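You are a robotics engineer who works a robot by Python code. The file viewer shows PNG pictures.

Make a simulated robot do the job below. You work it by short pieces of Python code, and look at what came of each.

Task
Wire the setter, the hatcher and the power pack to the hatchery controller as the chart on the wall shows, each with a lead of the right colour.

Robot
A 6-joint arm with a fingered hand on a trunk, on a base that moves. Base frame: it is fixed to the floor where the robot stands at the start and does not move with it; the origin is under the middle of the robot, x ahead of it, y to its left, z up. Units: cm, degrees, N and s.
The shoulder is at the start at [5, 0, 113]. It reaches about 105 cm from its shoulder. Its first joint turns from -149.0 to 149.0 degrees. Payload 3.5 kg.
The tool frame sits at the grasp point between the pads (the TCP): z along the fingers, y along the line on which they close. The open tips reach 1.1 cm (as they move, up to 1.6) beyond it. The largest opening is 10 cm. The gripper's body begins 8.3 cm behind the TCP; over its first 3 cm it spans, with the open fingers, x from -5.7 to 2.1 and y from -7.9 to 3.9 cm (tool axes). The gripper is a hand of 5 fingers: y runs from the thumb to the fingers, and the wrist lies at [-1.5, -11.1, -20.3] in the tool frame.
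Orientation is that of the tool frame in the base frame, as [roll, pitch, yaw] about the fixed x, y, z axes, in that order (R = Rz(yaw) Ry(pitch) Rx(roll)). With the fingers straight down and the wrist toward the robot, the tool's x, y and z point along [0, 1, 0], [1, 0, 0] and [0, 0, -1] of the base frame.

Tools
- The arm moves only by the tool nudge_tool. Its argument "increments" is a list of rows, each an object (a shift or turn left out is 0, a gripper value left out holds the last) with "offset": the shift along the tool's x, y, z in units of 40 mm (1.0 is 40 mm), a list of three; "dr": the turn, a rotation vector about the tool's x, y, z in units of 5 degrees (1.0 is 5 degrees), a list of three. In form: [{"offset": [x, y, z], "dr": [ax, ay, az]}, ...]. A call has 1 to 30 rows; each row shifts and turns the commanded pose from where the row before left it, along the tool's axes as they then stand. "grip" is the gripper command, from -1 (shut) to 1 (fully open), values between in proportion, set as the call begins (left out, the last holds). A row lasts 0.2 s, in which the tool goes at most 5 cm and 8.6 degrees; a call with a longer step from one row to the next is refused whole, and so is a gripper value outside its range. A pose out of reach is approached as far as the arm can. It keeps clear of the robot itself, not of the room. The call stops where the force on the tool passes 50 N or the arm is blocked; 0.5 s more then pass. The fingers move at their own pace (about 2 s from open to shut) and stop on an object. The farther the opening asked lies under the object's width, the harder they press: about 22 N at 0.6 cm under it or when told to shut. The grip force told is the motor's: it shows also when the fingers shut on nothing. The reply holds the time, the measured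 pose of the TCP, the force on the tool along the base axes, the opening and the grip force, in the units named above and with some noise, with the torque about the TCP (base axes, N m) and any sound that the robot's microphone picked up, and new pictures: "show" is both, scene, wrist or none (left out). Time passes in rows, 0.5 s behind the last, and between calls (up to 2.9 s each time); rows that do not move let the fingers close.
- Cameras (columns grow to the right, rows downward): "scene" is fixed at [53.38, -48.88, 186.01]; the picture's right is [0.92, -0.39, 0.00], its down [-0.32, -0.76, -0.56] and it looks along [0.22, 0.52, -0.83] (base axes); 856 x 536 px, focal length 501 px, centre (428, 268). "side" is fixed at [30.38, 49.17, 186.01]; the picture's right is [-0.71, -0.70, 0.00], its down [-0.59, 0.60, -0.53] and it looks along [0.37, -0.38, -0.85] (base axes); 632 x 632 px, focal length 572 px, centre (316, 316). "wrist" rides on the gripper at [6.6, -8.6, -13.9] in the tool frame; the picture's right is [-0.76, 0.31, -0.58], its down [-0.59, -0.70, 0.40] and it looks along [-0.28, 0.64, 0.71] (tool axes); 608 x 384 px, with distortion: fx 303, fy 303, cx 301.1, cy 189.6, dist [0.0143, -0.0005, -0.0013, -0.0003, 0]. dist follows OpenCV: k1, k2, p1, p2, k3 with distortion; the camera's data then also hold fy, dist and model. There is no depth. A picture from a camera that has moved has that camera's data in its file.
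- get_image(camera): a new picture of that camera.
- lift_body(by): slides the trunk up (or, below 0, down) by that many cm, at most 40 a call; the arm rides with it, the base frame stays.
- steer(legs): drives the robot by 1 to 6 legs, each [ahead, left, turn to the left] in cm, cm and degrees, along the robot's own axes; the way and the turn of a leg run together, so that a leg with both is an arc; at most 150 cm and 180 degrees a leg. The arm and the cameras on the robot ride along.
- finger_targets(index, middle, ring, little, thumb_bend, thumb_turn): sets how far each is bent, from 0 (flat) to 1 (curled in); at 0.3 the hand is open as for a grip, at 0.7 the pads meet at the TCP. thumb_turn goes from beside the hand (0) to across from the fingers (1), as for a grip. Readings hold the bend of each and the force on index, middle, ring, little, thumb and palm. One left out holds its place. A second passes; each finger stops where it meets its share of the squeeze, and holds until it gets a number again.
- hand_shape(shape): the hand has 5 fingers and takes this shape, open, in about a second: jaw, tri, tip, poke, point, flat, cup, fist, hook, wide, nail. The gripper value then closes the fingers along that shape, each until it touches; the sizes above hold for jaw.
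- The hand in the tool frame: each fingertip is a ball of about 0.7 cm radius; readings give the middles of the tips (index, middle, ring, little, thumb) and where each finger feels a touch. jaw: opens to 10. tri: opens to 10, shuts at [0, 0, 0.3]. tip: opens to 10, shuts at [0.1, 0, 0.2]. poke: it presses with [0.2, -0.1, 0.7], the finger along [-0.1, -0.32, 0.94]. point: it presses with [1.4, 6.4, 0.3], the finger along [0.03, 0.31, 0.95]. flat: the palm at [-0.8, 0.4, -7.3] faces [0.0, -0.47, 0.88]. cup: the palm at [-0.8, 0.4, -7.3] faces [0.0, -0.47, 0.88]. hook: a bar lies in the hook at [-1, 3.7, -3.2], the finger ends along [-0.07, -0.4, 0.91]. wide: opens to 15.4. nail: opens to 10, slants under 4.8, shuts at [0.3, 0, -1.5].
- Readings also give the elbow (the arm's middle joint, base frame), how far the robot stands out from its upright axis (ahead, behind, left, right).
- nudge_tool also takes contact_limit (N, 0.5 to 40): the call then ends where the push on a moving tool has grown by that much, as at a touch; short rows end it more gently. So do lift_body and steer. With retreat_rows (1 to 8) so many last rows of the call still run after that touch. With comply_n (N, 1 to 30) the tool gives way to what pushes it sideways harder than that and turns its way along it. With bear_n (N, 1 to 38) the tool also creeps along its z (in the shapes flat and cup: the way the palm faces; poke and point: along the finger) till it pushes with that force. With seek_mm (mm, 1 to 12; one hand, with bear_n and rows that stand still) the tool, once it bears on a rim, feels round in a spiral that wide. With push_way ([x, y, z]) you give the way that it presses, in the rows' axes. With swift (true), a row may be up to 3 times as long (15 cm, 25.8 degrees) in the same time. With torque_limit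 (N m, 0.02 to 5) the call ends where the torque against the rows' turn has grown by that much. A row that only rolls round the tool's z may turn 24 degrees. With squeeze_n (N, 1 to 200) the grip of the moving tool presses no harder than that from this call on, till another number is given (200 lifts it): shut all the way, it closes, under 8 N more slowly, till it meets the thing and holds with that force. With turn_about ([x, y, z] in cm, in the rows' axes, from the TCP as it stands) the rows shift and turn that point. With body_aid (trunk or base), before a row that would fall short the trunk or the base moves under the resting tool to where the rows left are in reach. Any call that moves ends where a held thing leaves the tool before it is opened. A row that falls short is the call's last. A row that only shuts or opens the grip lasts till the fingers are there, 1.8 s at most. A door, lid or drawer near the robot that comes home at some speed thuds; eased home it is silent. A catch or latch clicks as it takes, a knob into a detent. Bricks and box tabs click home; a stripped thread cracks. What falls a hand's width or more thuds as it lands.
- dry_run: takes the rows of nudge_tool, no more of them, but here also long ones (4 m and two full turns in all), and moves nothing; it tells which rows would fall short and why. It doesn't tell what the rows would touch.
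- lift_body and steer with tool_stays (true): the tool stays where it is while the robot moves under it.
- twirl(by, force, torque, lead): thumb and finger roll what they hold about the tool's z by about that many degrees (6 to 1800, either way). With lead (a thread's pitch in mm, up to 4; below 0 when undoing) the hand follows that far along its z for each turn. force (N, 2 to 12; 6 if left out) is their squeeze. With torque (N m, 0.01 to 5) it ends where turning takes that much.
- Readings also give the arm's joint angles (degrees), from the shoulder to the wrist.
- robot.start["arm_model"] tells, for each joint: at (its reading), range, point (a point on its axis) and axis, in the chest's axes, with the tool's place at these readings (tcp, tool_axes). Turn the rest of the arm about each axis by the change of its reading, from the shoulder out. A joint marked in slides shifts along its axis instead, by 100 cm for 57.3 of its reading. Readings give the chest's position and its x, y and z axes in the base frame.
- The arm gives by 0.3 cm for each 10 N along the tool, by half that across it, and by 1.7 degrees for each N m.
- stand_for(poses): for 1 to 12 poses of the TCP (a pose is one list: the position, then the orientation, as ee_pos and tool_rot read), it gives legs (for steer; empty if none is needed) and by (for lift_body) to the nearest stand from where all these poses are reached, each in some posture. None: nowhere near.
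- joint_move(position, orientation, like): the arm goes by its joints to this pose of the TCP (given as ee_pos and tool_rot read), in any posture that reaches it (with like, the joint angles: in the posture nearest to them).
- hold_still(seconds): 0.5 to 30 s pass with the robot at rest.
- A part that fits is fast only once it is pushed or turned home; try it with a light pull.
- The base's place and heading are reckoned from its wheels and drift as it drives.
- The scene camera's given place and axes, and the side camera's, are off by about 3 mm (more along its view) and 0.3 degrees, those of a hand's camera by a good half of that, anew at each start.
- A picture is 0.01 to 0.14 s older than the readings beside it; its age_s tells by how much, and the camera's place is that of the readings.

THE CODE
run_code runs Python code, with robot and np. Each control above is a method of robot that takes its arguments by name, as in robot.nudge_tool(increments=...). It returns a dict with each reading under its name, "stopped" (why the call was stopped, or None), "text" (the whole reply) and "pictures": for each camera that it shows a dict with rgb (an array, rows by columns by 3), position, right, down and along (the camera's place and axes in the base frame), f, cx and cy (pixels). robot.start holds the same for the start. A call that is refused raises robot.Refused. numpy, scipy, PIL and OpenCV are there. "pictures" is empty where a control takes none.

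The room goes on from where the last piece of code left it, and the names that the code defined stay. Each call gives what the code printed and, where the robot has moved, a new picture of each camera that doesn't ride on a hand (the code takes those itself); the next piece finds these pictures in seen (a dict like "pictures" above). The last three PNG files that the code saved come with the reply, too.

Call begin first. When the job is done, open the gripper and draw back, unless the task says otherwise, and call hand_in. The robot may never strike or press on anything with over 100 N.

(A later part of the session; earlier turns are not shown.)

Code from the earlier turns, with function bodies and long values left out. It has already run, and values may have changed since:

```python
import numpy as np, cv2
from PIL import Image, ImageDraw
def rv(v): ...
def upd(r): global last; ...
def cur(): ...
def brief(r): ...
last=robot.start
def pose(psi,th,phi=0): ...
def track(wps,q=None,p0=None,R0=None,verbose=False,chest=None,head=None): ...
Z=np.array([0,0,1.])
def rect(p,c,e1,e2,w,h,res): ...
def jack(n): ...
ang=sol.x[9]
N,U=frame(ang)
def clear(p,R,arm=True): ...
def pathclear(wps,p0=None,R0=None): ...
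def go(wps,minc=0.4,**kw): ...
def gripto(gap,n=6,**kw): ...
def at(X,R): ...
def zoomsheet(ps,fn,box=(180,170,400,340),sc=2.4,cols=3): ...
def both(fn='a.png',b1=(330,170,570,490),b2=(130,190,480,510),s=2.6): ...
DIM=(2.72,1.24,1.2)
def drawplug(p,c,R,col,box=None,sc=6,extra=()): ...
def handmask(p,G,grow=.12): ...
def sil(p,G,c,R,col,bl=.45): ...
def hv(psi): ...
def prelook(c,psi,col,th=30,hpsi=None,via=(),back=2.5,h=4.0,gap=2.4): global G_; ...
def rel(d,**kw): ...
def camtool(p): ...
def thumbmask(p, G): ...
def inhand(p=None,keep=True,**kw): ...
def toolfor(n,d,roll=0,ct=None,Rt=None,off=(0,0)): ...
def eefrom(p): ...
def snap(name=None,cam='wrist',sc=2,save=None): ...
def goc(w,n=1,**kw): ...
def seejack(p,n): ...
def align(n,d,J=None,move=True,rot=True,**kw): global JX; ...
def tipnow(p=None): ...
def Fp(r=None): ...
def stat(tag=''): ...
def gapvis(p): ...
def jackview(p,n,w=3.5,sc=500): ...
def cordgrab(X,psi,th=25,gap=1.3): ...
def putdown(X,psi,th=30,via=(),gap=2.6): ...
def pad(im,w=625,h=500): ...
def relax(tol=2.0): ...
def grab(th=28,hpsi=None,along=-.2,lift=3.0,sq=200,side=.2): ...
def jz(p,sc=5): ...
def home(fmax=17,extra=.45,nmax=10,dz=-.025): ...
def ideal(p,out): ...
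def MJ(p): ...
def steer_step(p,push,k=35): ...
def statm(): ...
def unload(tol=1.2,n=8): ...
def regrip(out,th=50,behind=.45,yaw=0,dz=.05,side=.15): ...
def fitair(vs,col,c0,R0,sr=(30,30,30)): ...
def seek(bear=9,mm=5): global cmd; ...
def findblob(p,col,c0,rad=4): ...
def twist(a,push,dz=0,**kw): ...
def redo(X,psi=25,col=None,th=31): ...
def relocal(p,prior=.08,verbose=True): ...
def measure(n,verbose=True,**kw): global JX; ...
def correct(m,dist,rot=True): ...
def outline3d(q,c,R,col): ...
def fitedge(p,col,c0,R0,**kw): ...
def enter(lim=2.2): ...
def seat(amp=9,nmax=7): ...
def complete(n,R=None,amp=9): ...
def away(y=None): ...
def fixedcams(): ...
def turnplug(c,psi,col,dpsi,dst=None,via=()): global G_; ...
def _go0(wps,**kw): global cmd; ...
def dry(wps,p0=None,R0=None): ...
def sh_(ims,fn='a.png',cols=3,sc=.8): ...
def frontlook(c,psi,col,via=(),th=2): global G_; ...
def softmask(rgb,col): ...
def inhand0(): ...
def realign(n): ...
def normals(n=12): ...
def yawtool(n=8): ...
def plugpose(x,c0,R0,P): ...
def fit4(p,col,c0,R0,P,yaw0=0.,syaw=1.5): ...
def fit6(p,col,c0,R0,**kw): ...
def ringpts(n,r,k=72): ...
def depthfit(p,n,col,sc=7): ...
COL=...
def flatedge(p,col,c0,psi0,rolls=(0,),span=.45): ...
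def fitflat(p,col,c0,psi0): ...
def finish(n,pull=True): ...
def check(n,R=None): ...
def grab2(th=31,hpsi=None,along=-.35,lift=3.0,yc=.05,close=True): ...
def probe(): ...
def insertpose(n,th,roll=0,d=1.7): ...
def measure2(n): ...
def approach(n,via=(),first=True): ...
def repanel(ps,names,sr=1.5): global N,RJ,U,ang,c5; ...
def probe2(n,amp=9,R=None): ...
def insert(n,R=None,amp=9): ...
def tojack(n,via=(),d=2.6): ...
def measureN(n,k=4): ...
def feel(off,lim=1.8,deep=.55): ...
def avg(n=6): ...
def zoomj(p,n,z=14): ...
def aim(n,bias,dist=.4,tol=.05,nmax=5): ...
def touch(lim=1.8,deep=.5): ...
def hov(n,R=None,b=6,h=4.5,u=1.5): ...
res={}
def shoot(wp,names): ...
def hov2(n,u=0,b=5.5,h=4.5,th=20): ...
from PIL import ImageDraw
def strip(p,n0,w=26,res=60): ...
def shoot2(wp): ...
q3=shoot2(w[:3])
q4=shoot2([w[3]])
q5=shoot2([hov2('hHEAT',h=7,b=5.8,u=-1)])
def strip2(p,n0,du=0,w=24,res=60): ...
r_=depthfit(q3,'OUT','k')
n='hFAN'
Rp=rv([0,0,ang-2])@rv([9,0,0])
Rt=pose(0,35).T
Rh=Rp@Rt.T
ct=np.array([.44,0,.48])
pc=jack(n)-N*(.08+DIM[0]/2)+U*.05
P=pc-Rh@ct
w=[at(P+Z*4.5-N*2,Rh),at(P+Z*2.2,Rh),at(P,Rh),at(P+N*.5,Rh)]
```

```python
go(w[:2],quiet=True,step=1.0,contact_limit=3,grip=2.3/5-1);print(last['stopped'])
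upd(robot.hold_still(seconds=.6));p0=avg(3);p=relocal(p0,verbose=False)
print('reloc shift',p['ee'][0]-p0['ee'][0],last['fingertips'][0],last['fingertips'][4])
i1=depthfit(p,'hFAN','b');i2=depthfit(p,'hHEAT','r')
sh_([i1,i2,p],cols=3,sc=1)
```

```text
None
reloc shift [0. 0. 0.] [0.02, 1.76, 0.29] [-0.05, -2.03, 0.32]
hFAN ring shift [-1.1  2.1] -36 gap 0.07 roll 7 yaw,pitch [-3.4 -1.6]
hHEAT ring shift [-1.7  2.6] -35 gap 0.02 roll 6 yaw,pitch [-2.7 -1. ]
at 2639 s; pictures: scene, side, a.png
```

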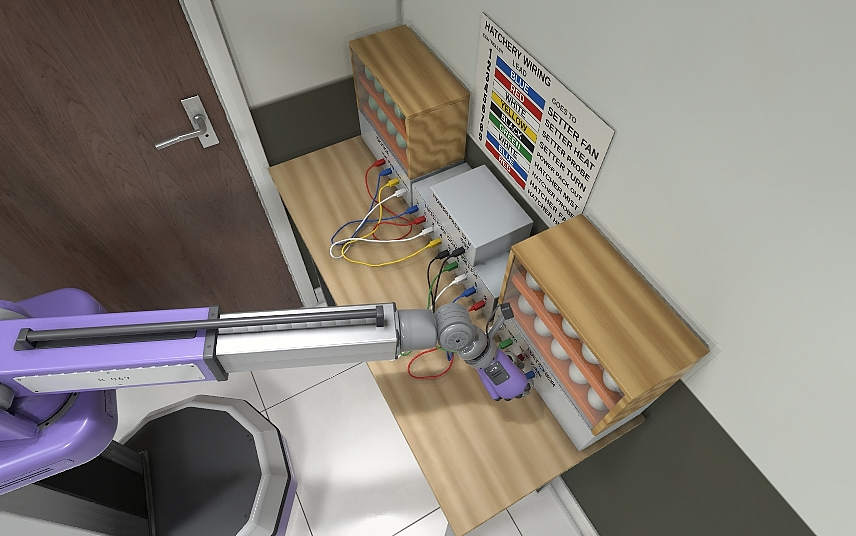

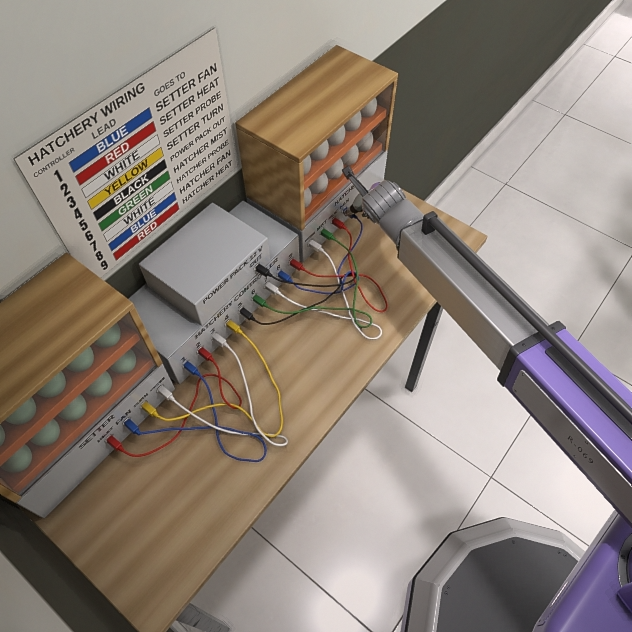

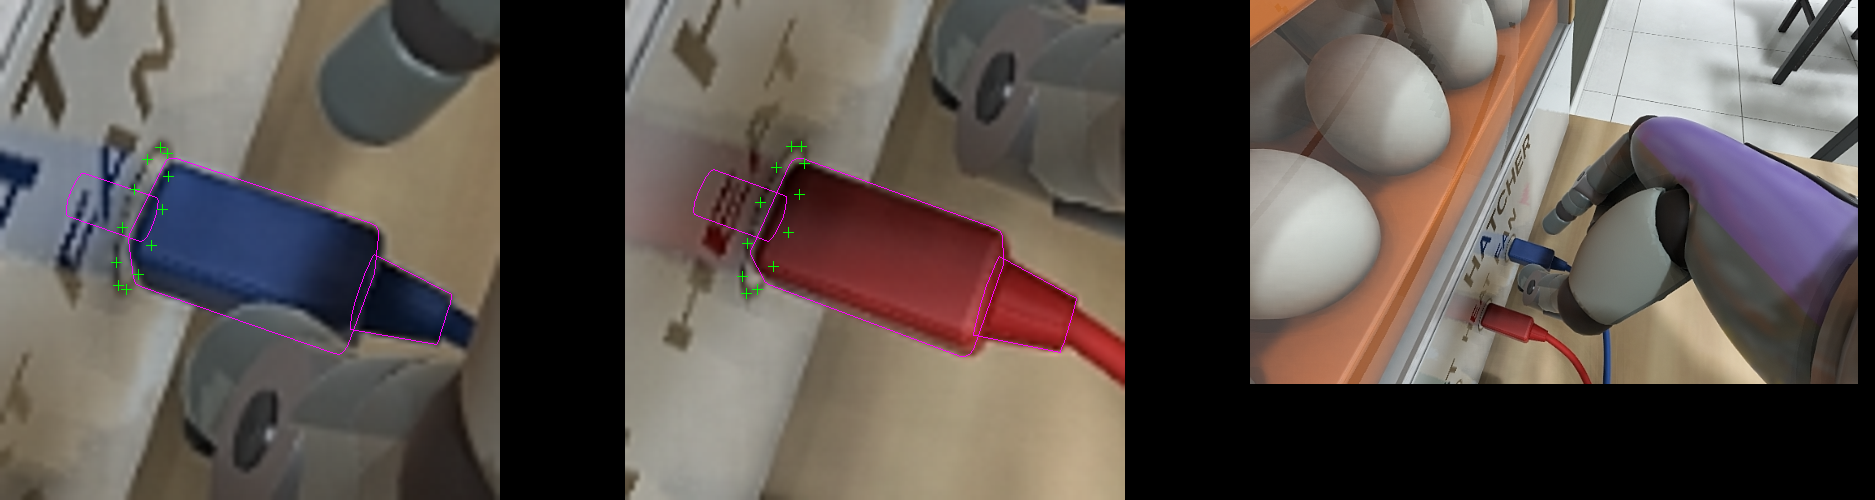

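```python
go([at(P+U*.05,Rh)],quiet=True,step=.3,contact_limit=2.5);print(last['stopped'])
upd(robot.hold_still(seconds=.6));p=avg(3);e,Rw=p['ee']
G_=dict(col='b',th=35)
c0=Rw.T@(pc+U*.1-e);R0=Rw.T@Rp
c1,R1,x,err=fitedge(p,'b',c0,R0);print('plug in tool',c1,x,err,last['fingertips'][0],last['fingertips'][4],last['finger forces'],last['mean force'])
sh_([drawplug(camtool(p),c1,R1,'b'),p],cols=2,sc=1.2)
```

```text
None
plug in tool [ 0.81 -0.07  0.95] [-0.01  0.06  0.    0.    0.   -1.68] -7.2080810097726165 [0.02, 1.76, 0.29] [-0.05, -2.03, 0.32] [0.0, 0.0, 0.0, 0.1, 0.0, 0.1] [0.13, 0.04, -0.25]
at 2642 s; pictures: scene, side, a.png
```

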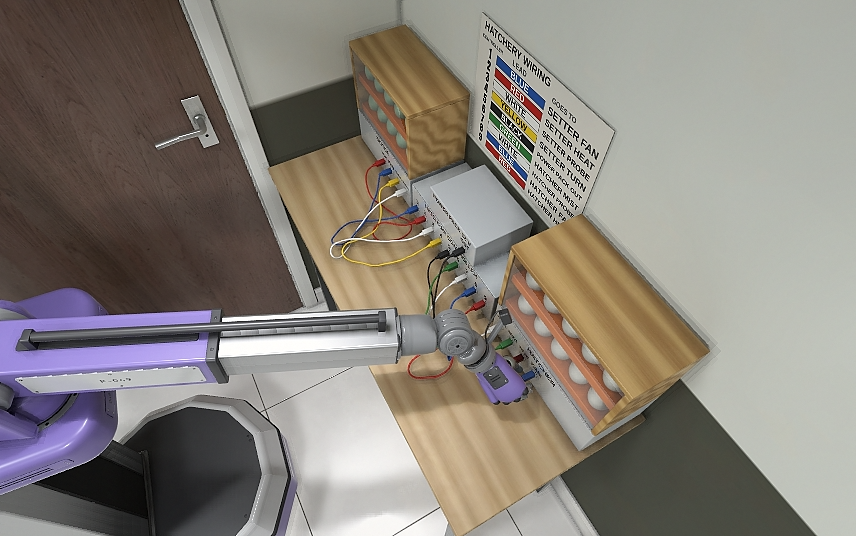

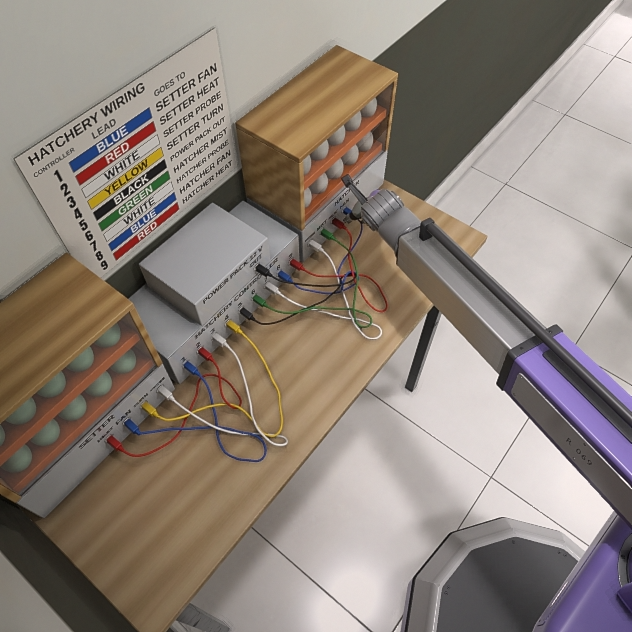

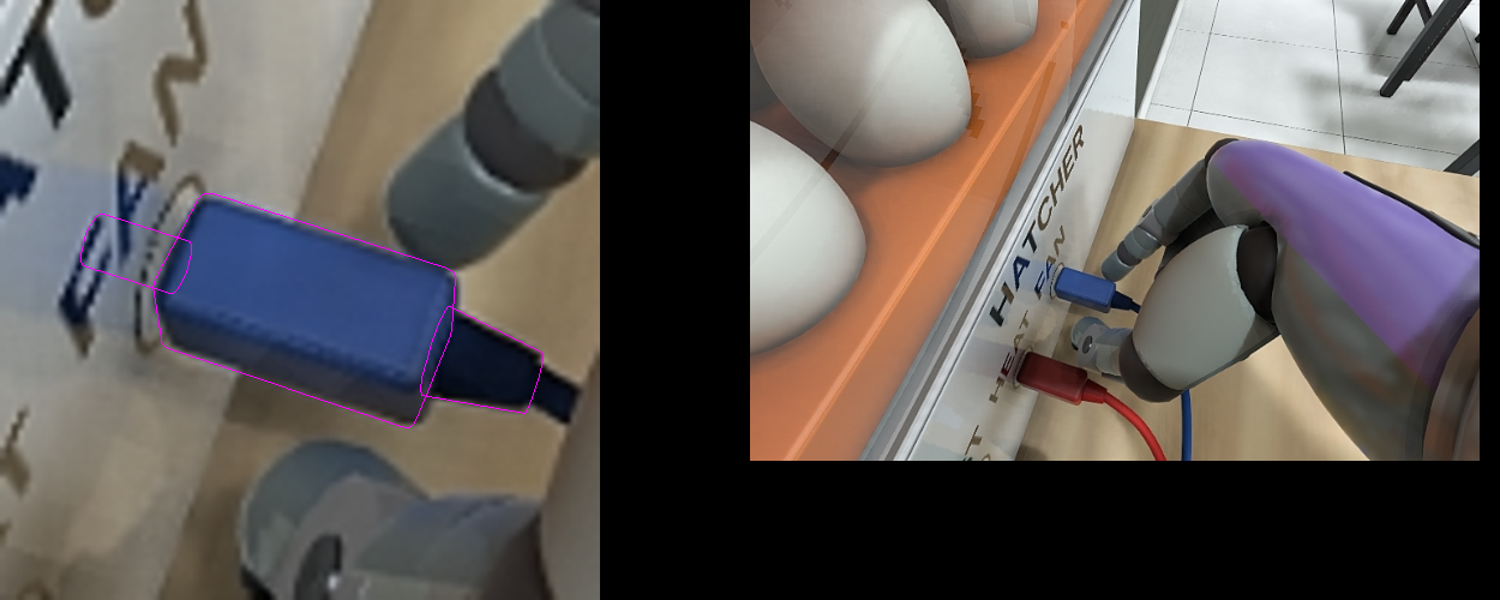

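```python
des=np.array([.42,-.18,.56])
for i in range(3):
    d=Rw@(c1-des);print('move',d@N,d@U,d[2])
    if np.linalg.norm(d)<.1: break
    rel(d,step=.15,contact_limit=2.5);upd(robot.hold_still(seconds=.6));p=avg(3);e,Rw=p['ee']
    c0=Rw.T@(pc+U*.15-e);R0=Rw.T@Rp
    c1,R1,x,err=fitedge(p,'b',c0,R0);print('plug in tool',c1,x,err,last['finger forces'],last['mean force'])
print(clear(e,Rw))
sh_([drawplug(camtool(p),c1,R1,'b'),p],cols=2,sc=1.2)
```

```text
move 0.5376629539315446 -0.11187953110012391 -0.11123331957547683
plug in tool [ 0.43 -0.24  0.5 ] [-0.11  0.16  0.    0.    0.   -1.57] -7.18627969517207 [0.0, 0.0, 0.1, 0.0, 0.0, 0.0] [0.16, -0.19, -0.04]
move -0.030031400500652655 0.051150422660206224 0.06577044638696423
(2.04, 'hatcher', 0)
at 2643 s; pictures: scene, side, a.png
```

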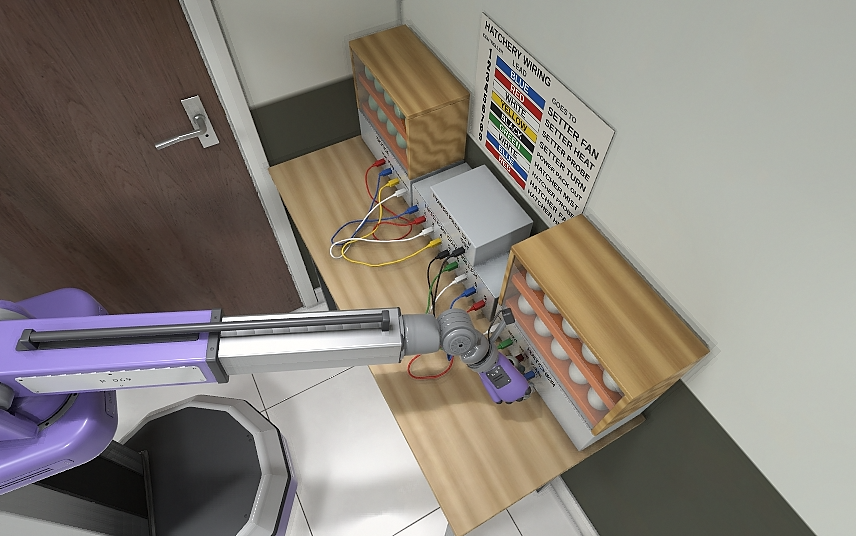

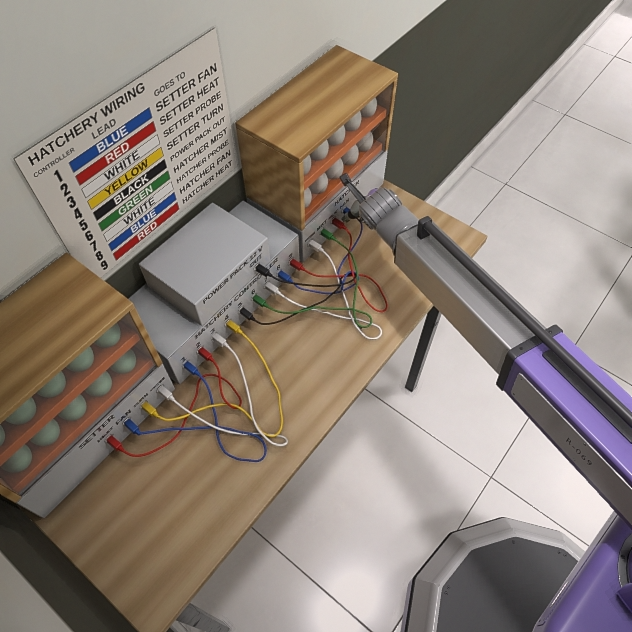

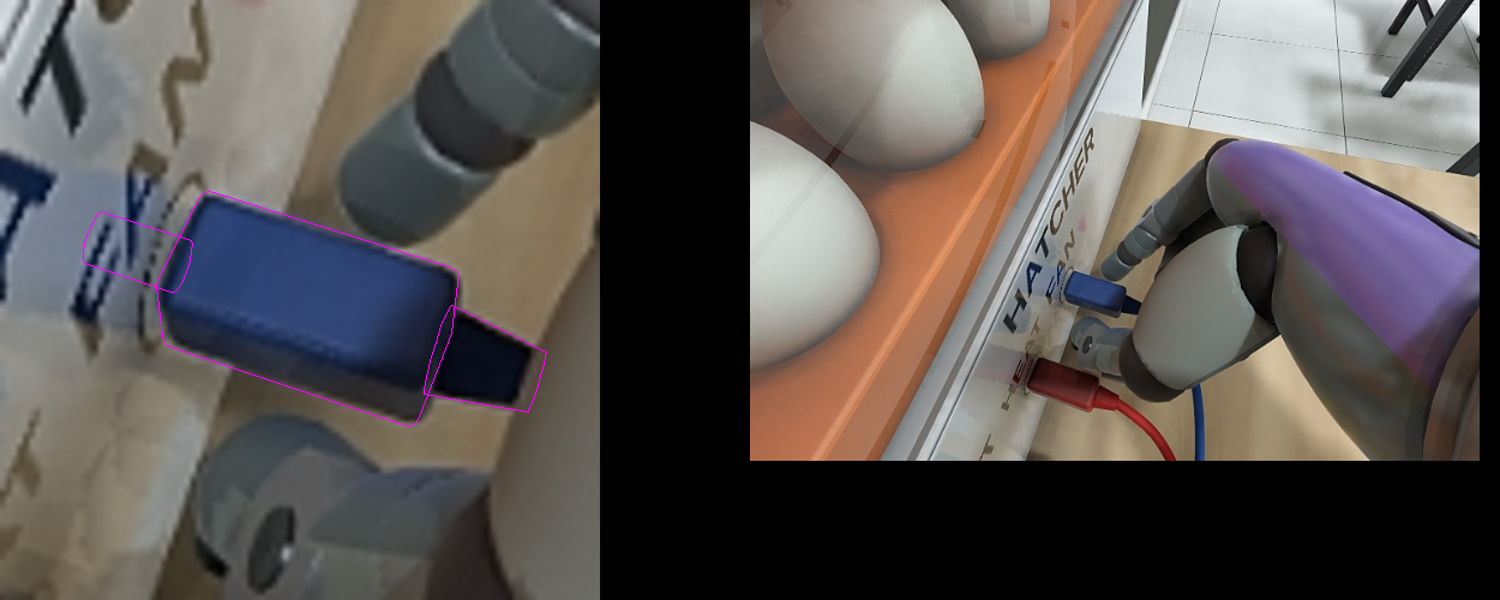

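```python
G_.update(c1=c1,R1=R1,ct=c1,Rt=R1)
JX=e+Rw@(c1+R1[:,0]*(DIM[0]/2+.07))
r=gripto(0,n=8,squeeze_n=200);brief(r);p=stat('closed')
for i in range(3):
    f=Fp()
    if max(abs(f[1]),abs(f[2]))<1.2: break
    rel(-U*np.clip(f[1]*.03,-.1,.1)+Z*np.clip(f[2]*.03,-.1,.1),step=.1);p=stat('ease')
ps=[p]
for i in range(7):
    f=Fp()
    if f[0]<-12: break
    rel(N*.14-U*np.clip(f[1]*.02,-.05,.05)+Z*np.clip(f[2]*.02,-.05,.05),step=.1);p=stat('push')
ps.append(p)
sh_([jz(q) for q in ps],cols=2,sc=1.2)
```

```text
t 2646.7 pos [87.74, -20.48, 86.93] rot [-168.8, -34.5, -2.5] F [0.4, 0.7, 0.2] gap 1.59 gf 22.0 ff [16.7, 0.1, 0.1, 0.1, 17.5, 0.1] q [15.5, 83.4, 0.0, 15.6, -24.8, -47.5, 96.2]   
closed tip in,right,up [0.9  0.03 0.  ] F [ 1.06 -0.73 -0.16] ff 16.6 17.4 gap 1.59
push tip in,right,up [ 1.22  0.16 -0.01] F [-1.54 -1.17  0.48] ff 16.9 17.8 gap 1.59
push tip in,right,up [ 1.22  0.15 -0.  ] F [-2.84 -0.91  0.05] ff 17.6 18.4 gap 1.59
push tip in,right,up [1.15 0.21 0.13] F [-7.6  -1.17  0.12] ff 17.6 18.9 gap 1.59
push tip in,right,up [1.17 0.2  0.16] F [-9.36 -0.77 -0.19] ff 17.8 18.8 gap 1.59
push tip in,right,up [1.36 0.17 0.07] F [-12.88  -0.99   0.46] ff 17.6 18.8 gap 1.59
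at 2653 s; pictures: scene, side, a.png
```

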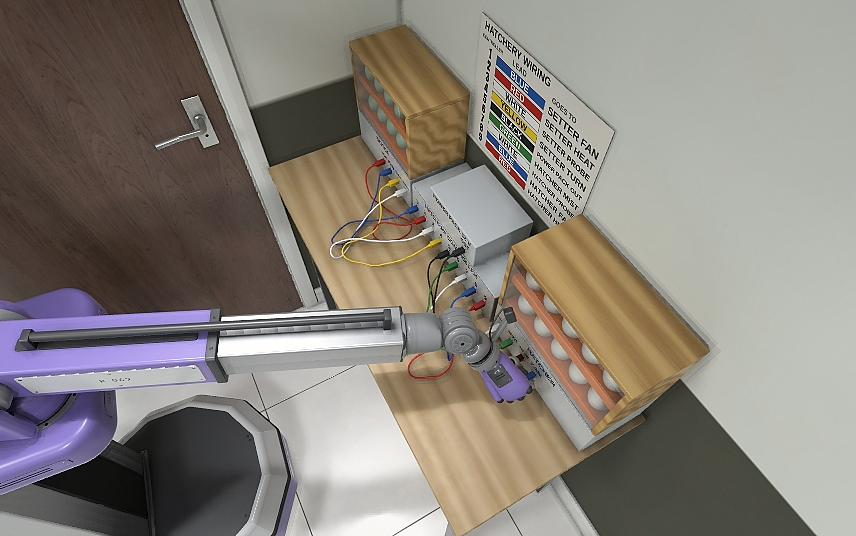

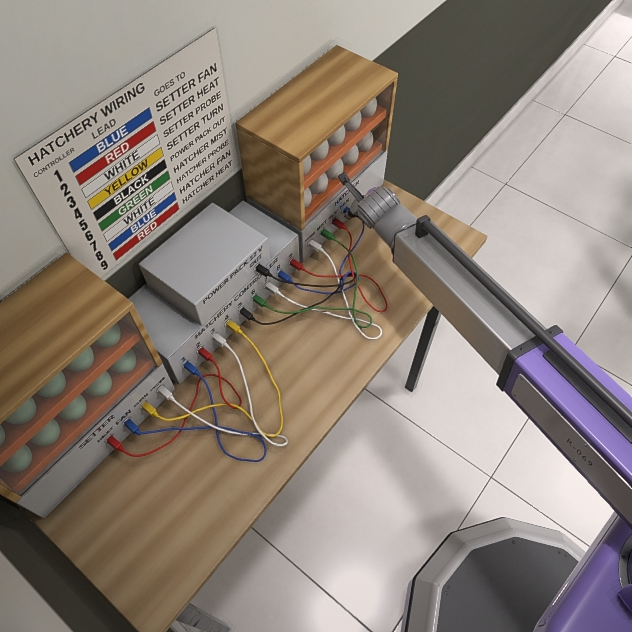

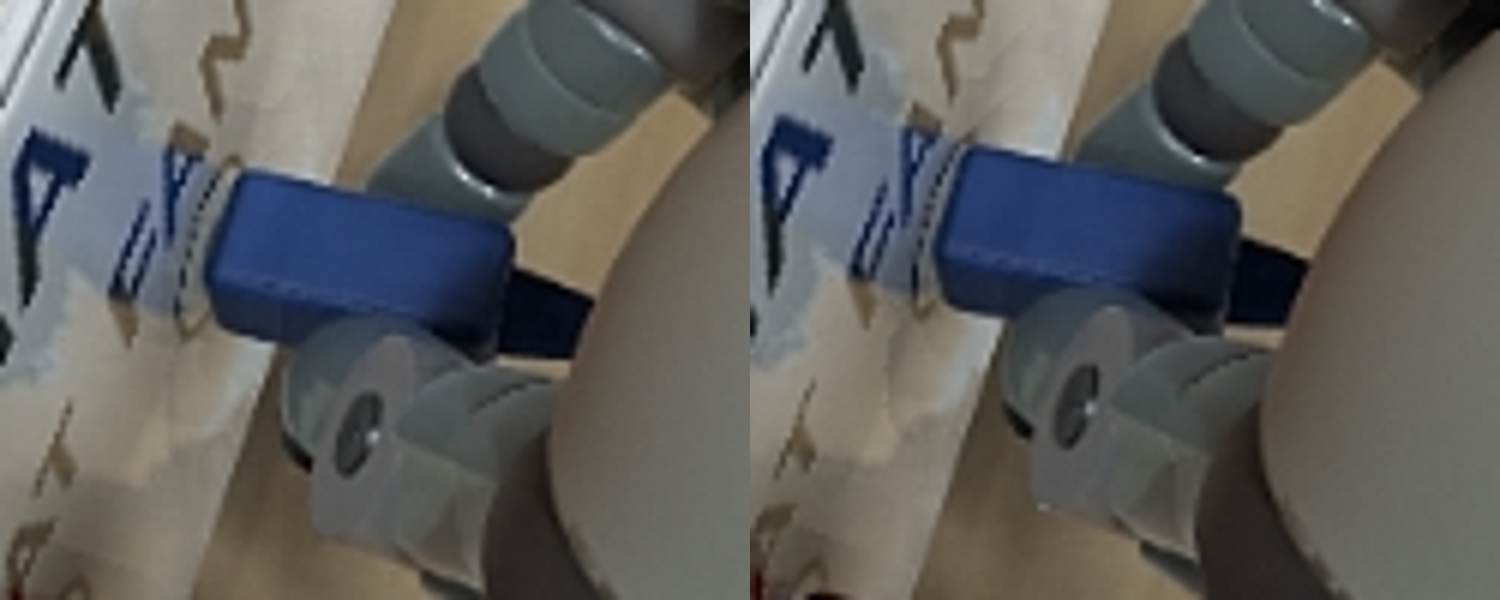

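```python
def yawnow(p):
    e,Rw=p['ee'];c,Rr,x,err=fitedge(p,'b',G_['c1'],G_['R1']);ax=Rw@Rr[:,0];return round(float(np.degrees(np.arctan2(ax@U,ax@N))),1),np.round(x,2)
print(yawnow(p))
for i in range(4):
    rel(U*.08,step=.1);p=stat('left');y=yawnow(p);print(y)
    if y[0]<1.5 or Fp()[1]>1.5: break
ps=[p]
twist([5,0,-5,0],.05,0);p=stat('twist');print(yawnow(p));ps.append(p)
sh_([jz(q) for q in ps],cols=2,sc=1.2)
```

```text
(3.5, array([-0.21, -0.25,  0.  ,  0.  ,  0.  ,  7.37]))
left tip in,right,up [1.36 0.14 0.09] F [-12.38   0.06   0.17] ff 17.9 18.3 gap 1.59
(2.1, array([-0.16, -0.27,  0.  ,  0.  ,  0.  ,  5.82]))
left tip in,right,up [1.32 0.15 0.09] F [-13.28  -0.27  -0.01] ff 18.1 17.8 gap 1.59
(0.7, array([-0.15, -0.29,  0.  ,  0.  ,  0.  ,  4.53]))
twist tip in,right,up [1.32 0.1  0.17] F [-12.44  -0.59  -0.04] ff 17.4 18.1 gap 1.6
(0.6, array([-0.21, -0.29,  0.  ,  0.  ,  0.  ,  4.05]))
at 2658 s; pictures: scene, side, a.png
```

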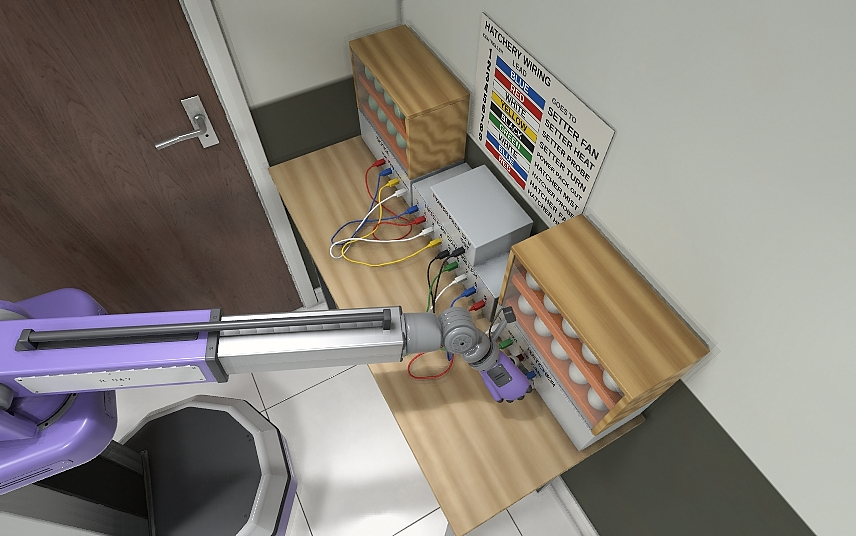

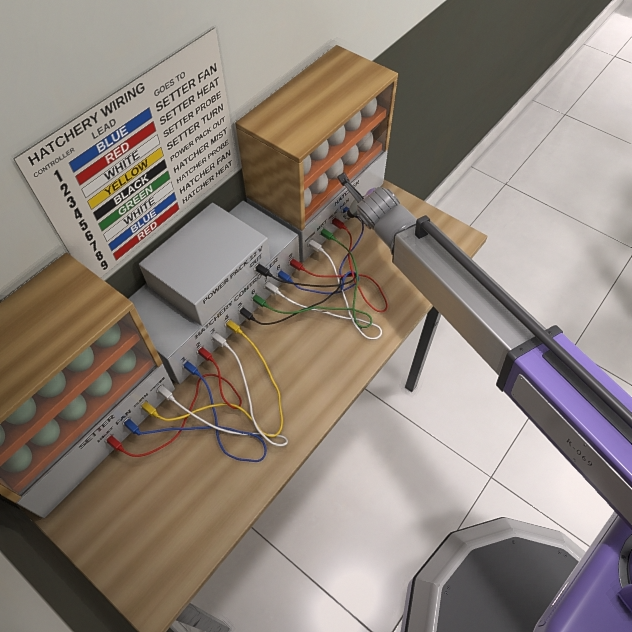

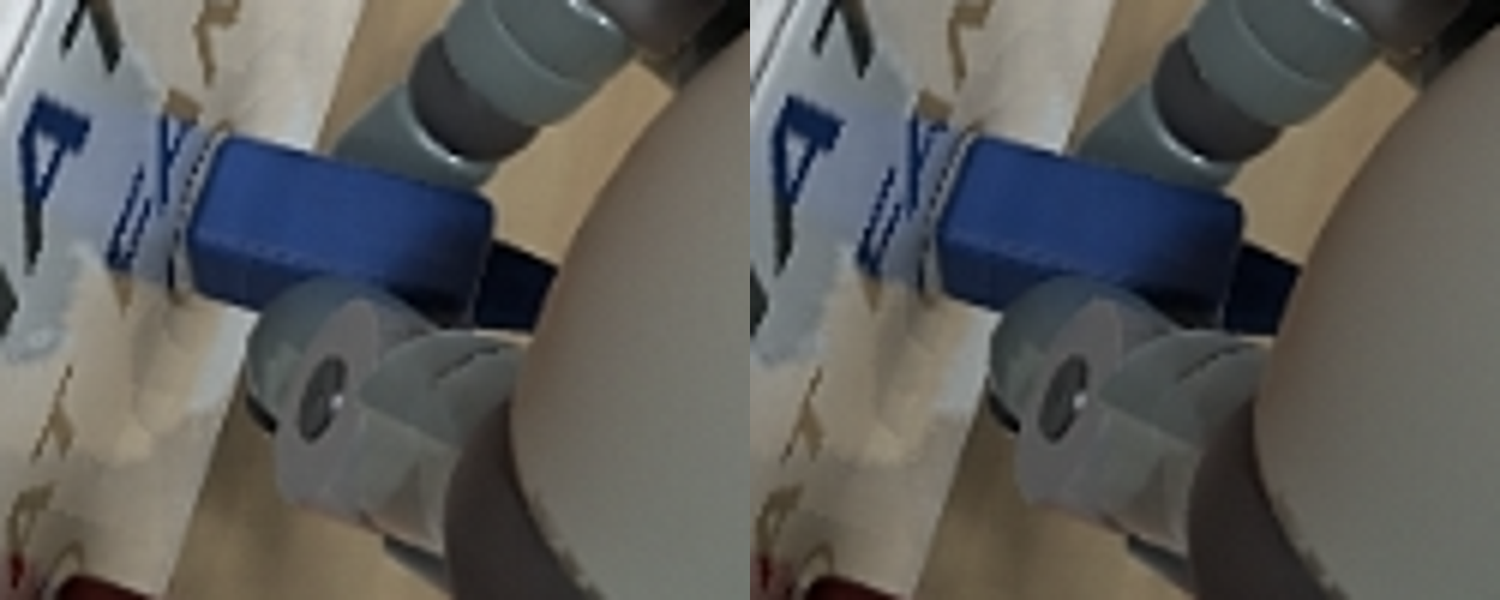

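```python
s2=finish('hFAN',pull=False)
print(cur()[0],last['finger_gap'])
e,Rw=cur()
q6=shoot2([at(jack('hFAN')-N*5+Z*5,Rw),hov2('hHEAT',h=7,b=5.8,u=-1)])
for n in ['hMIST','hHEAT','hFAN']: res[n]=depthfit(q6,n,COL[n])
Image.fromarray(np.vstack([strip2(q5,'hHEAT',2),strip2(q6,'hHEAT',2)])).save('a.png')
```

```text
unloaded [-0.03 -0.11  0.49]
[ 86.8  -20.6   89.07] 2.22
hMIST ring shift [-1.1  0. ] -33 gap 0.0 roll 12 yaw,pitch [-0.8 -0.6]
hHEAT ring shift [0.3 3. ] -28 gap -0.15 roll -3 yaw,pitch [0.5 0.2]
hFAN ring shift [-0.9 -0.1] -35 gap 0.04 roll 12 yaw,pitch [-1.5 -0.8]
at 2672 s; pictures: scene, side, a.png
```

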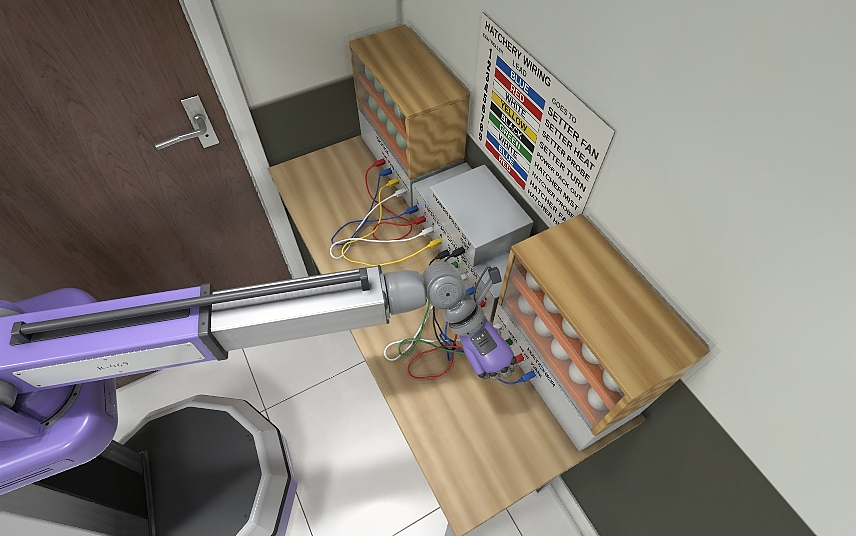

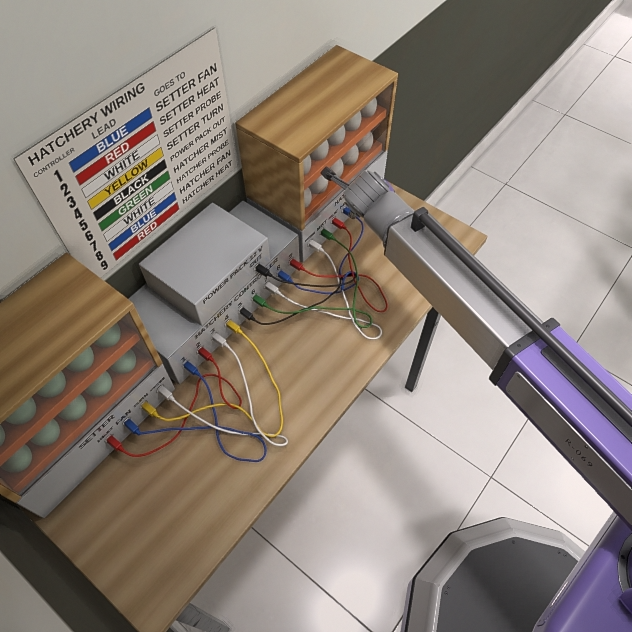

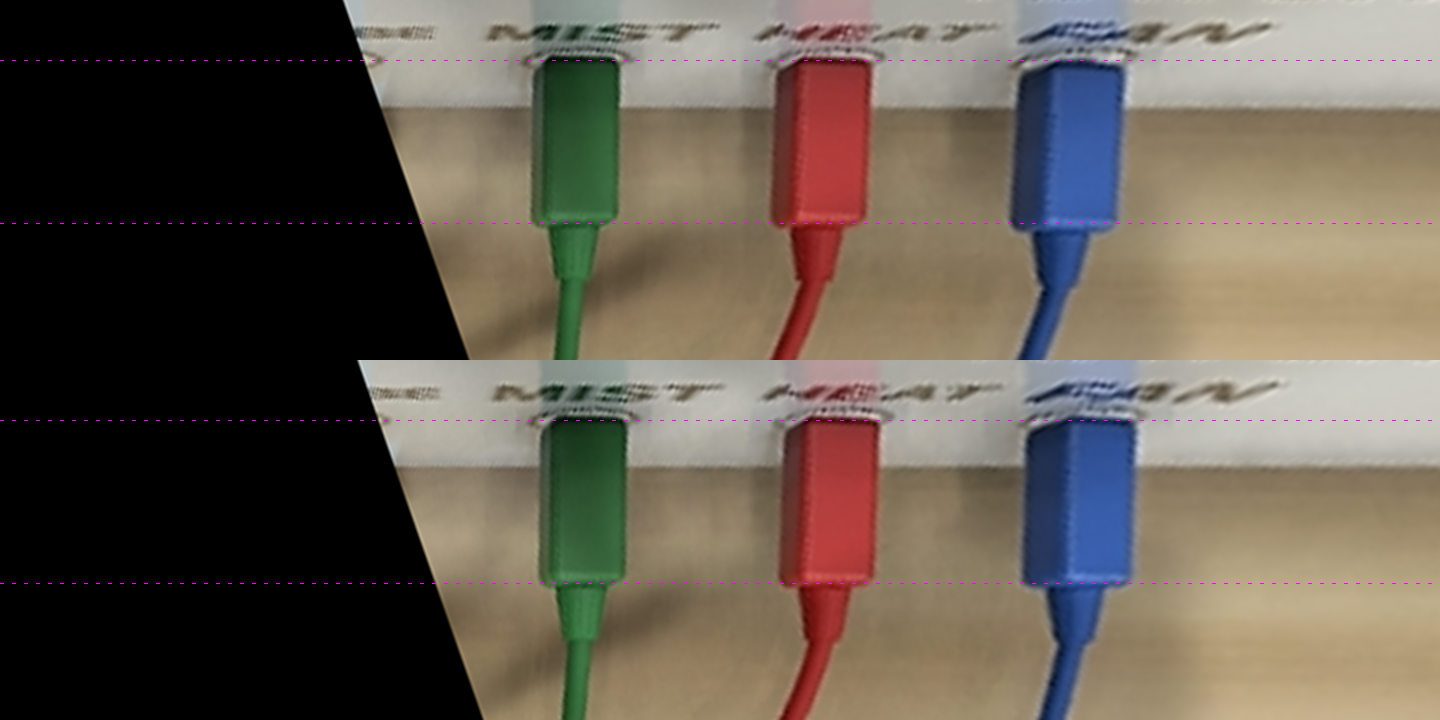

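```python
e,Rw=cur()
w=[at(e-N*6+Z*9,Rw),at([62,-22,108],pose(ang+10,30))]
print(track(w),pathclear(w));print(dry(w))
go(w,quiet=True,step=1.8,contact_limit=6);print(last['stopped'])
r=upd(robot.nudge_tool(increments=[{}]*10,grip=1.0));brief(r)
upd(robot.hold_still(seconds=3))
sc=robot.get_image(camera='scene')['pictures']['scene'];sd=robot.get_image(camera='side')['pictures']['side']
Image.fromarray(sd['rgb']).crop((10,20,420,500)).resize((1230,1440),Image.LANCZOS).save('a.png')
Image.fromarray(sc['rgb']).crop((300,140,570,400)).resize((1350,1300),Image.LANCZOS).save('b.png')
```

```text
(np.float64(6.7), np.float64(2.9), array([ 25.26, 103.58,   0.  ,   2.24, -12.7 , -58.98,  61.13])) (3.37, 'hatcher', 17)
every row is in reach
fingertips at the last pose, as now bent (base frame): [[62.4, -23.8, 108.0], [59.1, -21.5, 110.7], [57.4, -21.6, 110.7], [56.2, -21.9, 110.9], [61.3, -20.0, 108.0]]
None
t 2687.2 pos [61.54, -22.26, 108.26] rot [-179.6, -29.7, 15.4] F [0.6, 0.2, -0.4] gap 10.01 gf 0.1 ff [0.0, 0.1, 0.0, 0.0, 0.0, 0.1] q [25.6, 103.6, 0.0, 2.2, -12.6, -59.4, 61.1]
at 2690 s; pictures: scene, side, a.png, b.png
```

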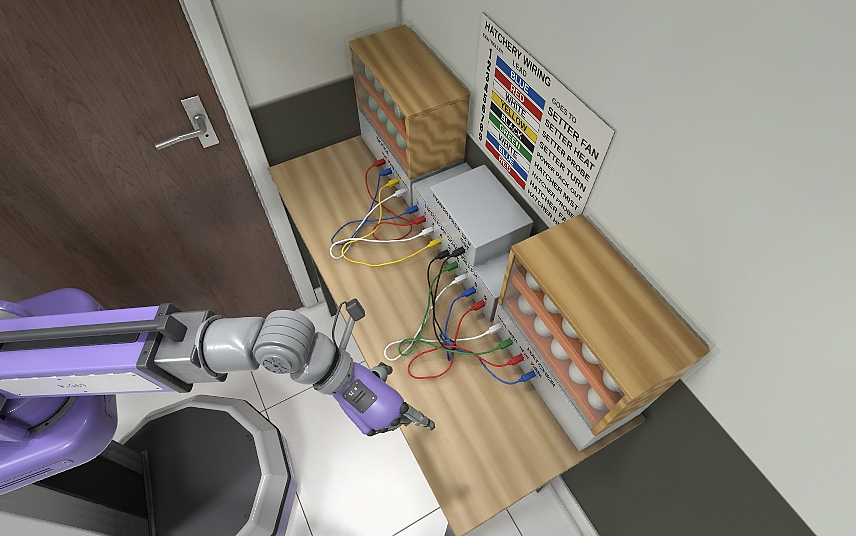

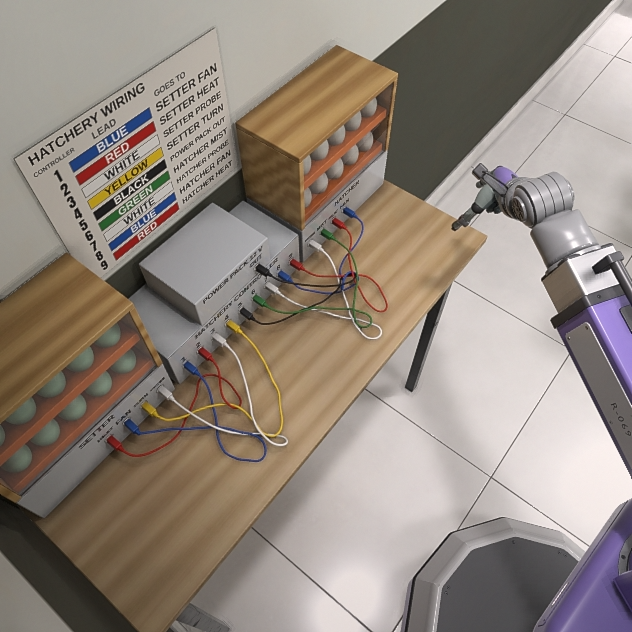

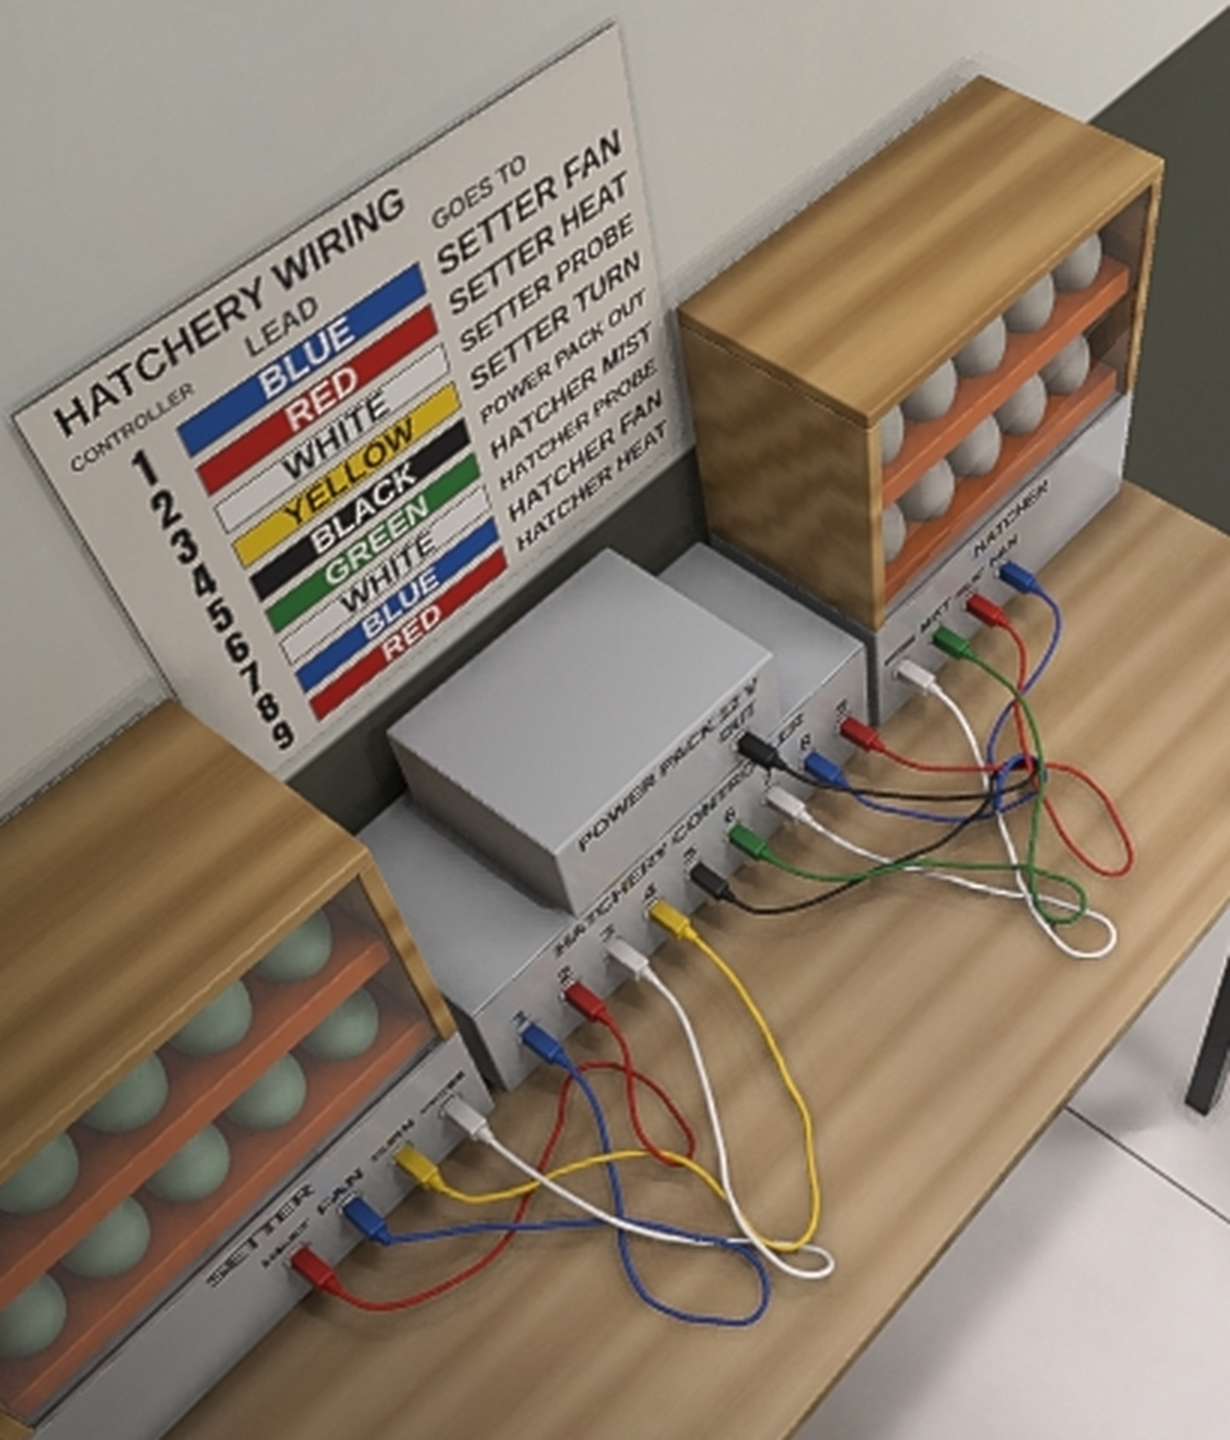

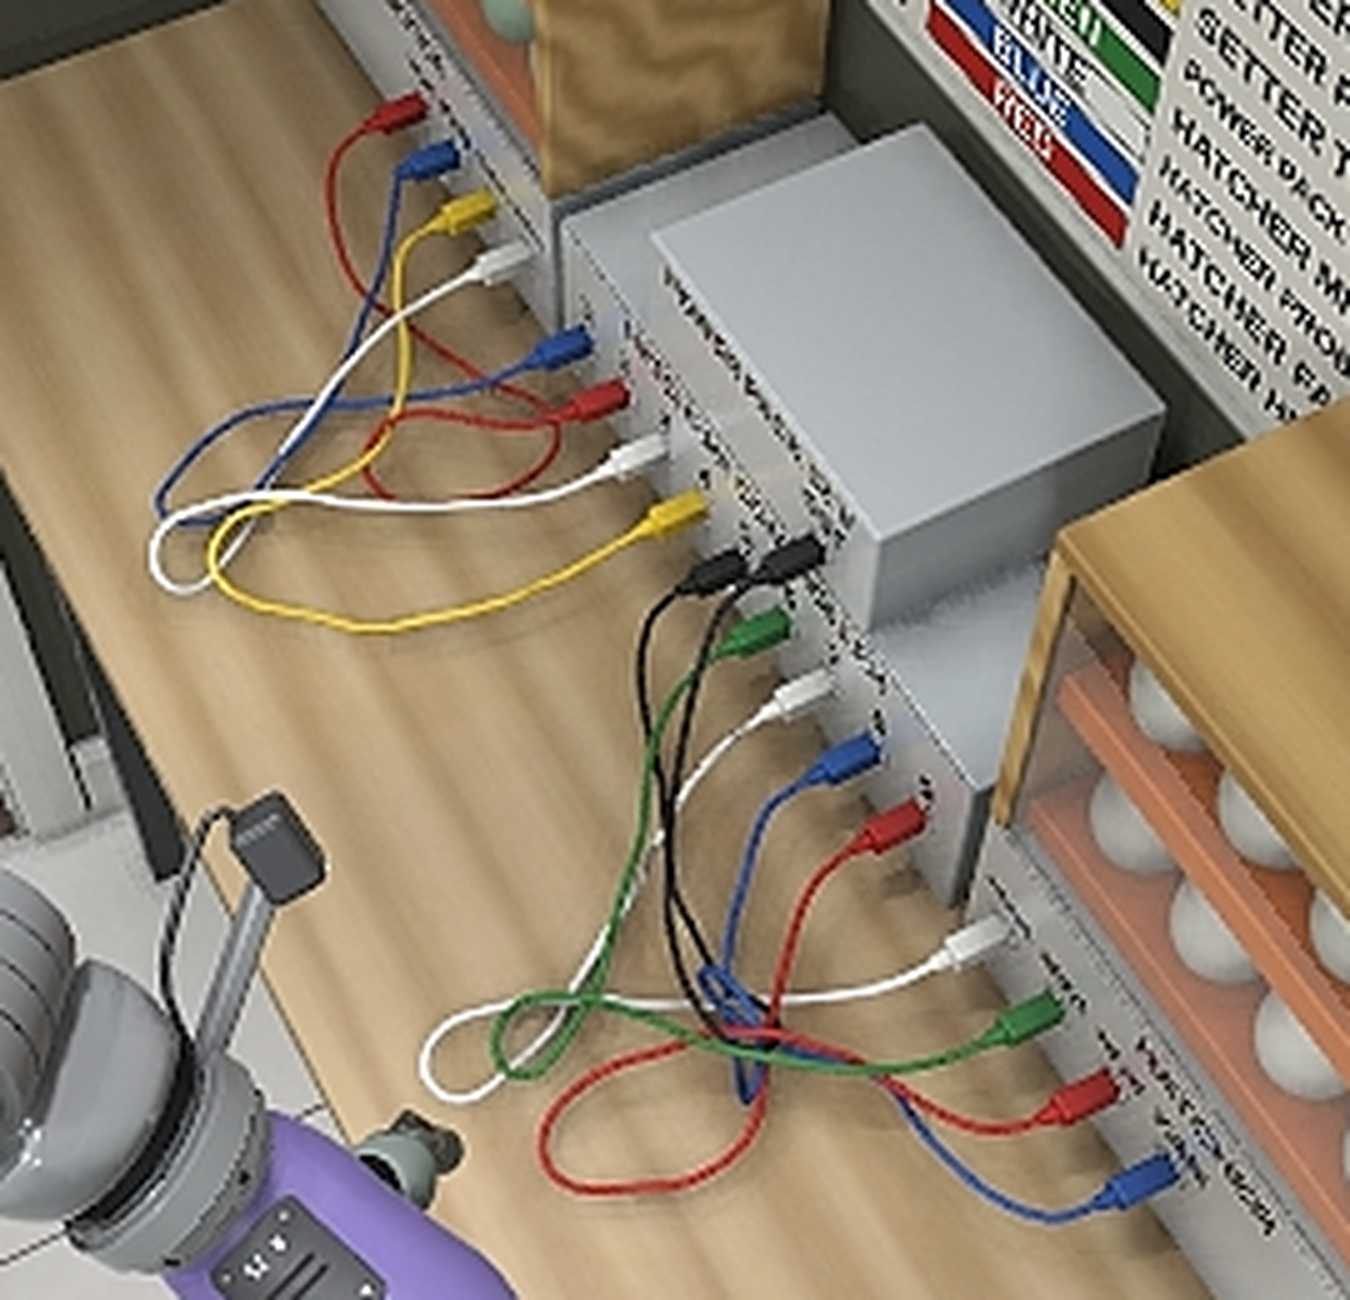

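Request:
hand_in()

```text
Handed in.
```

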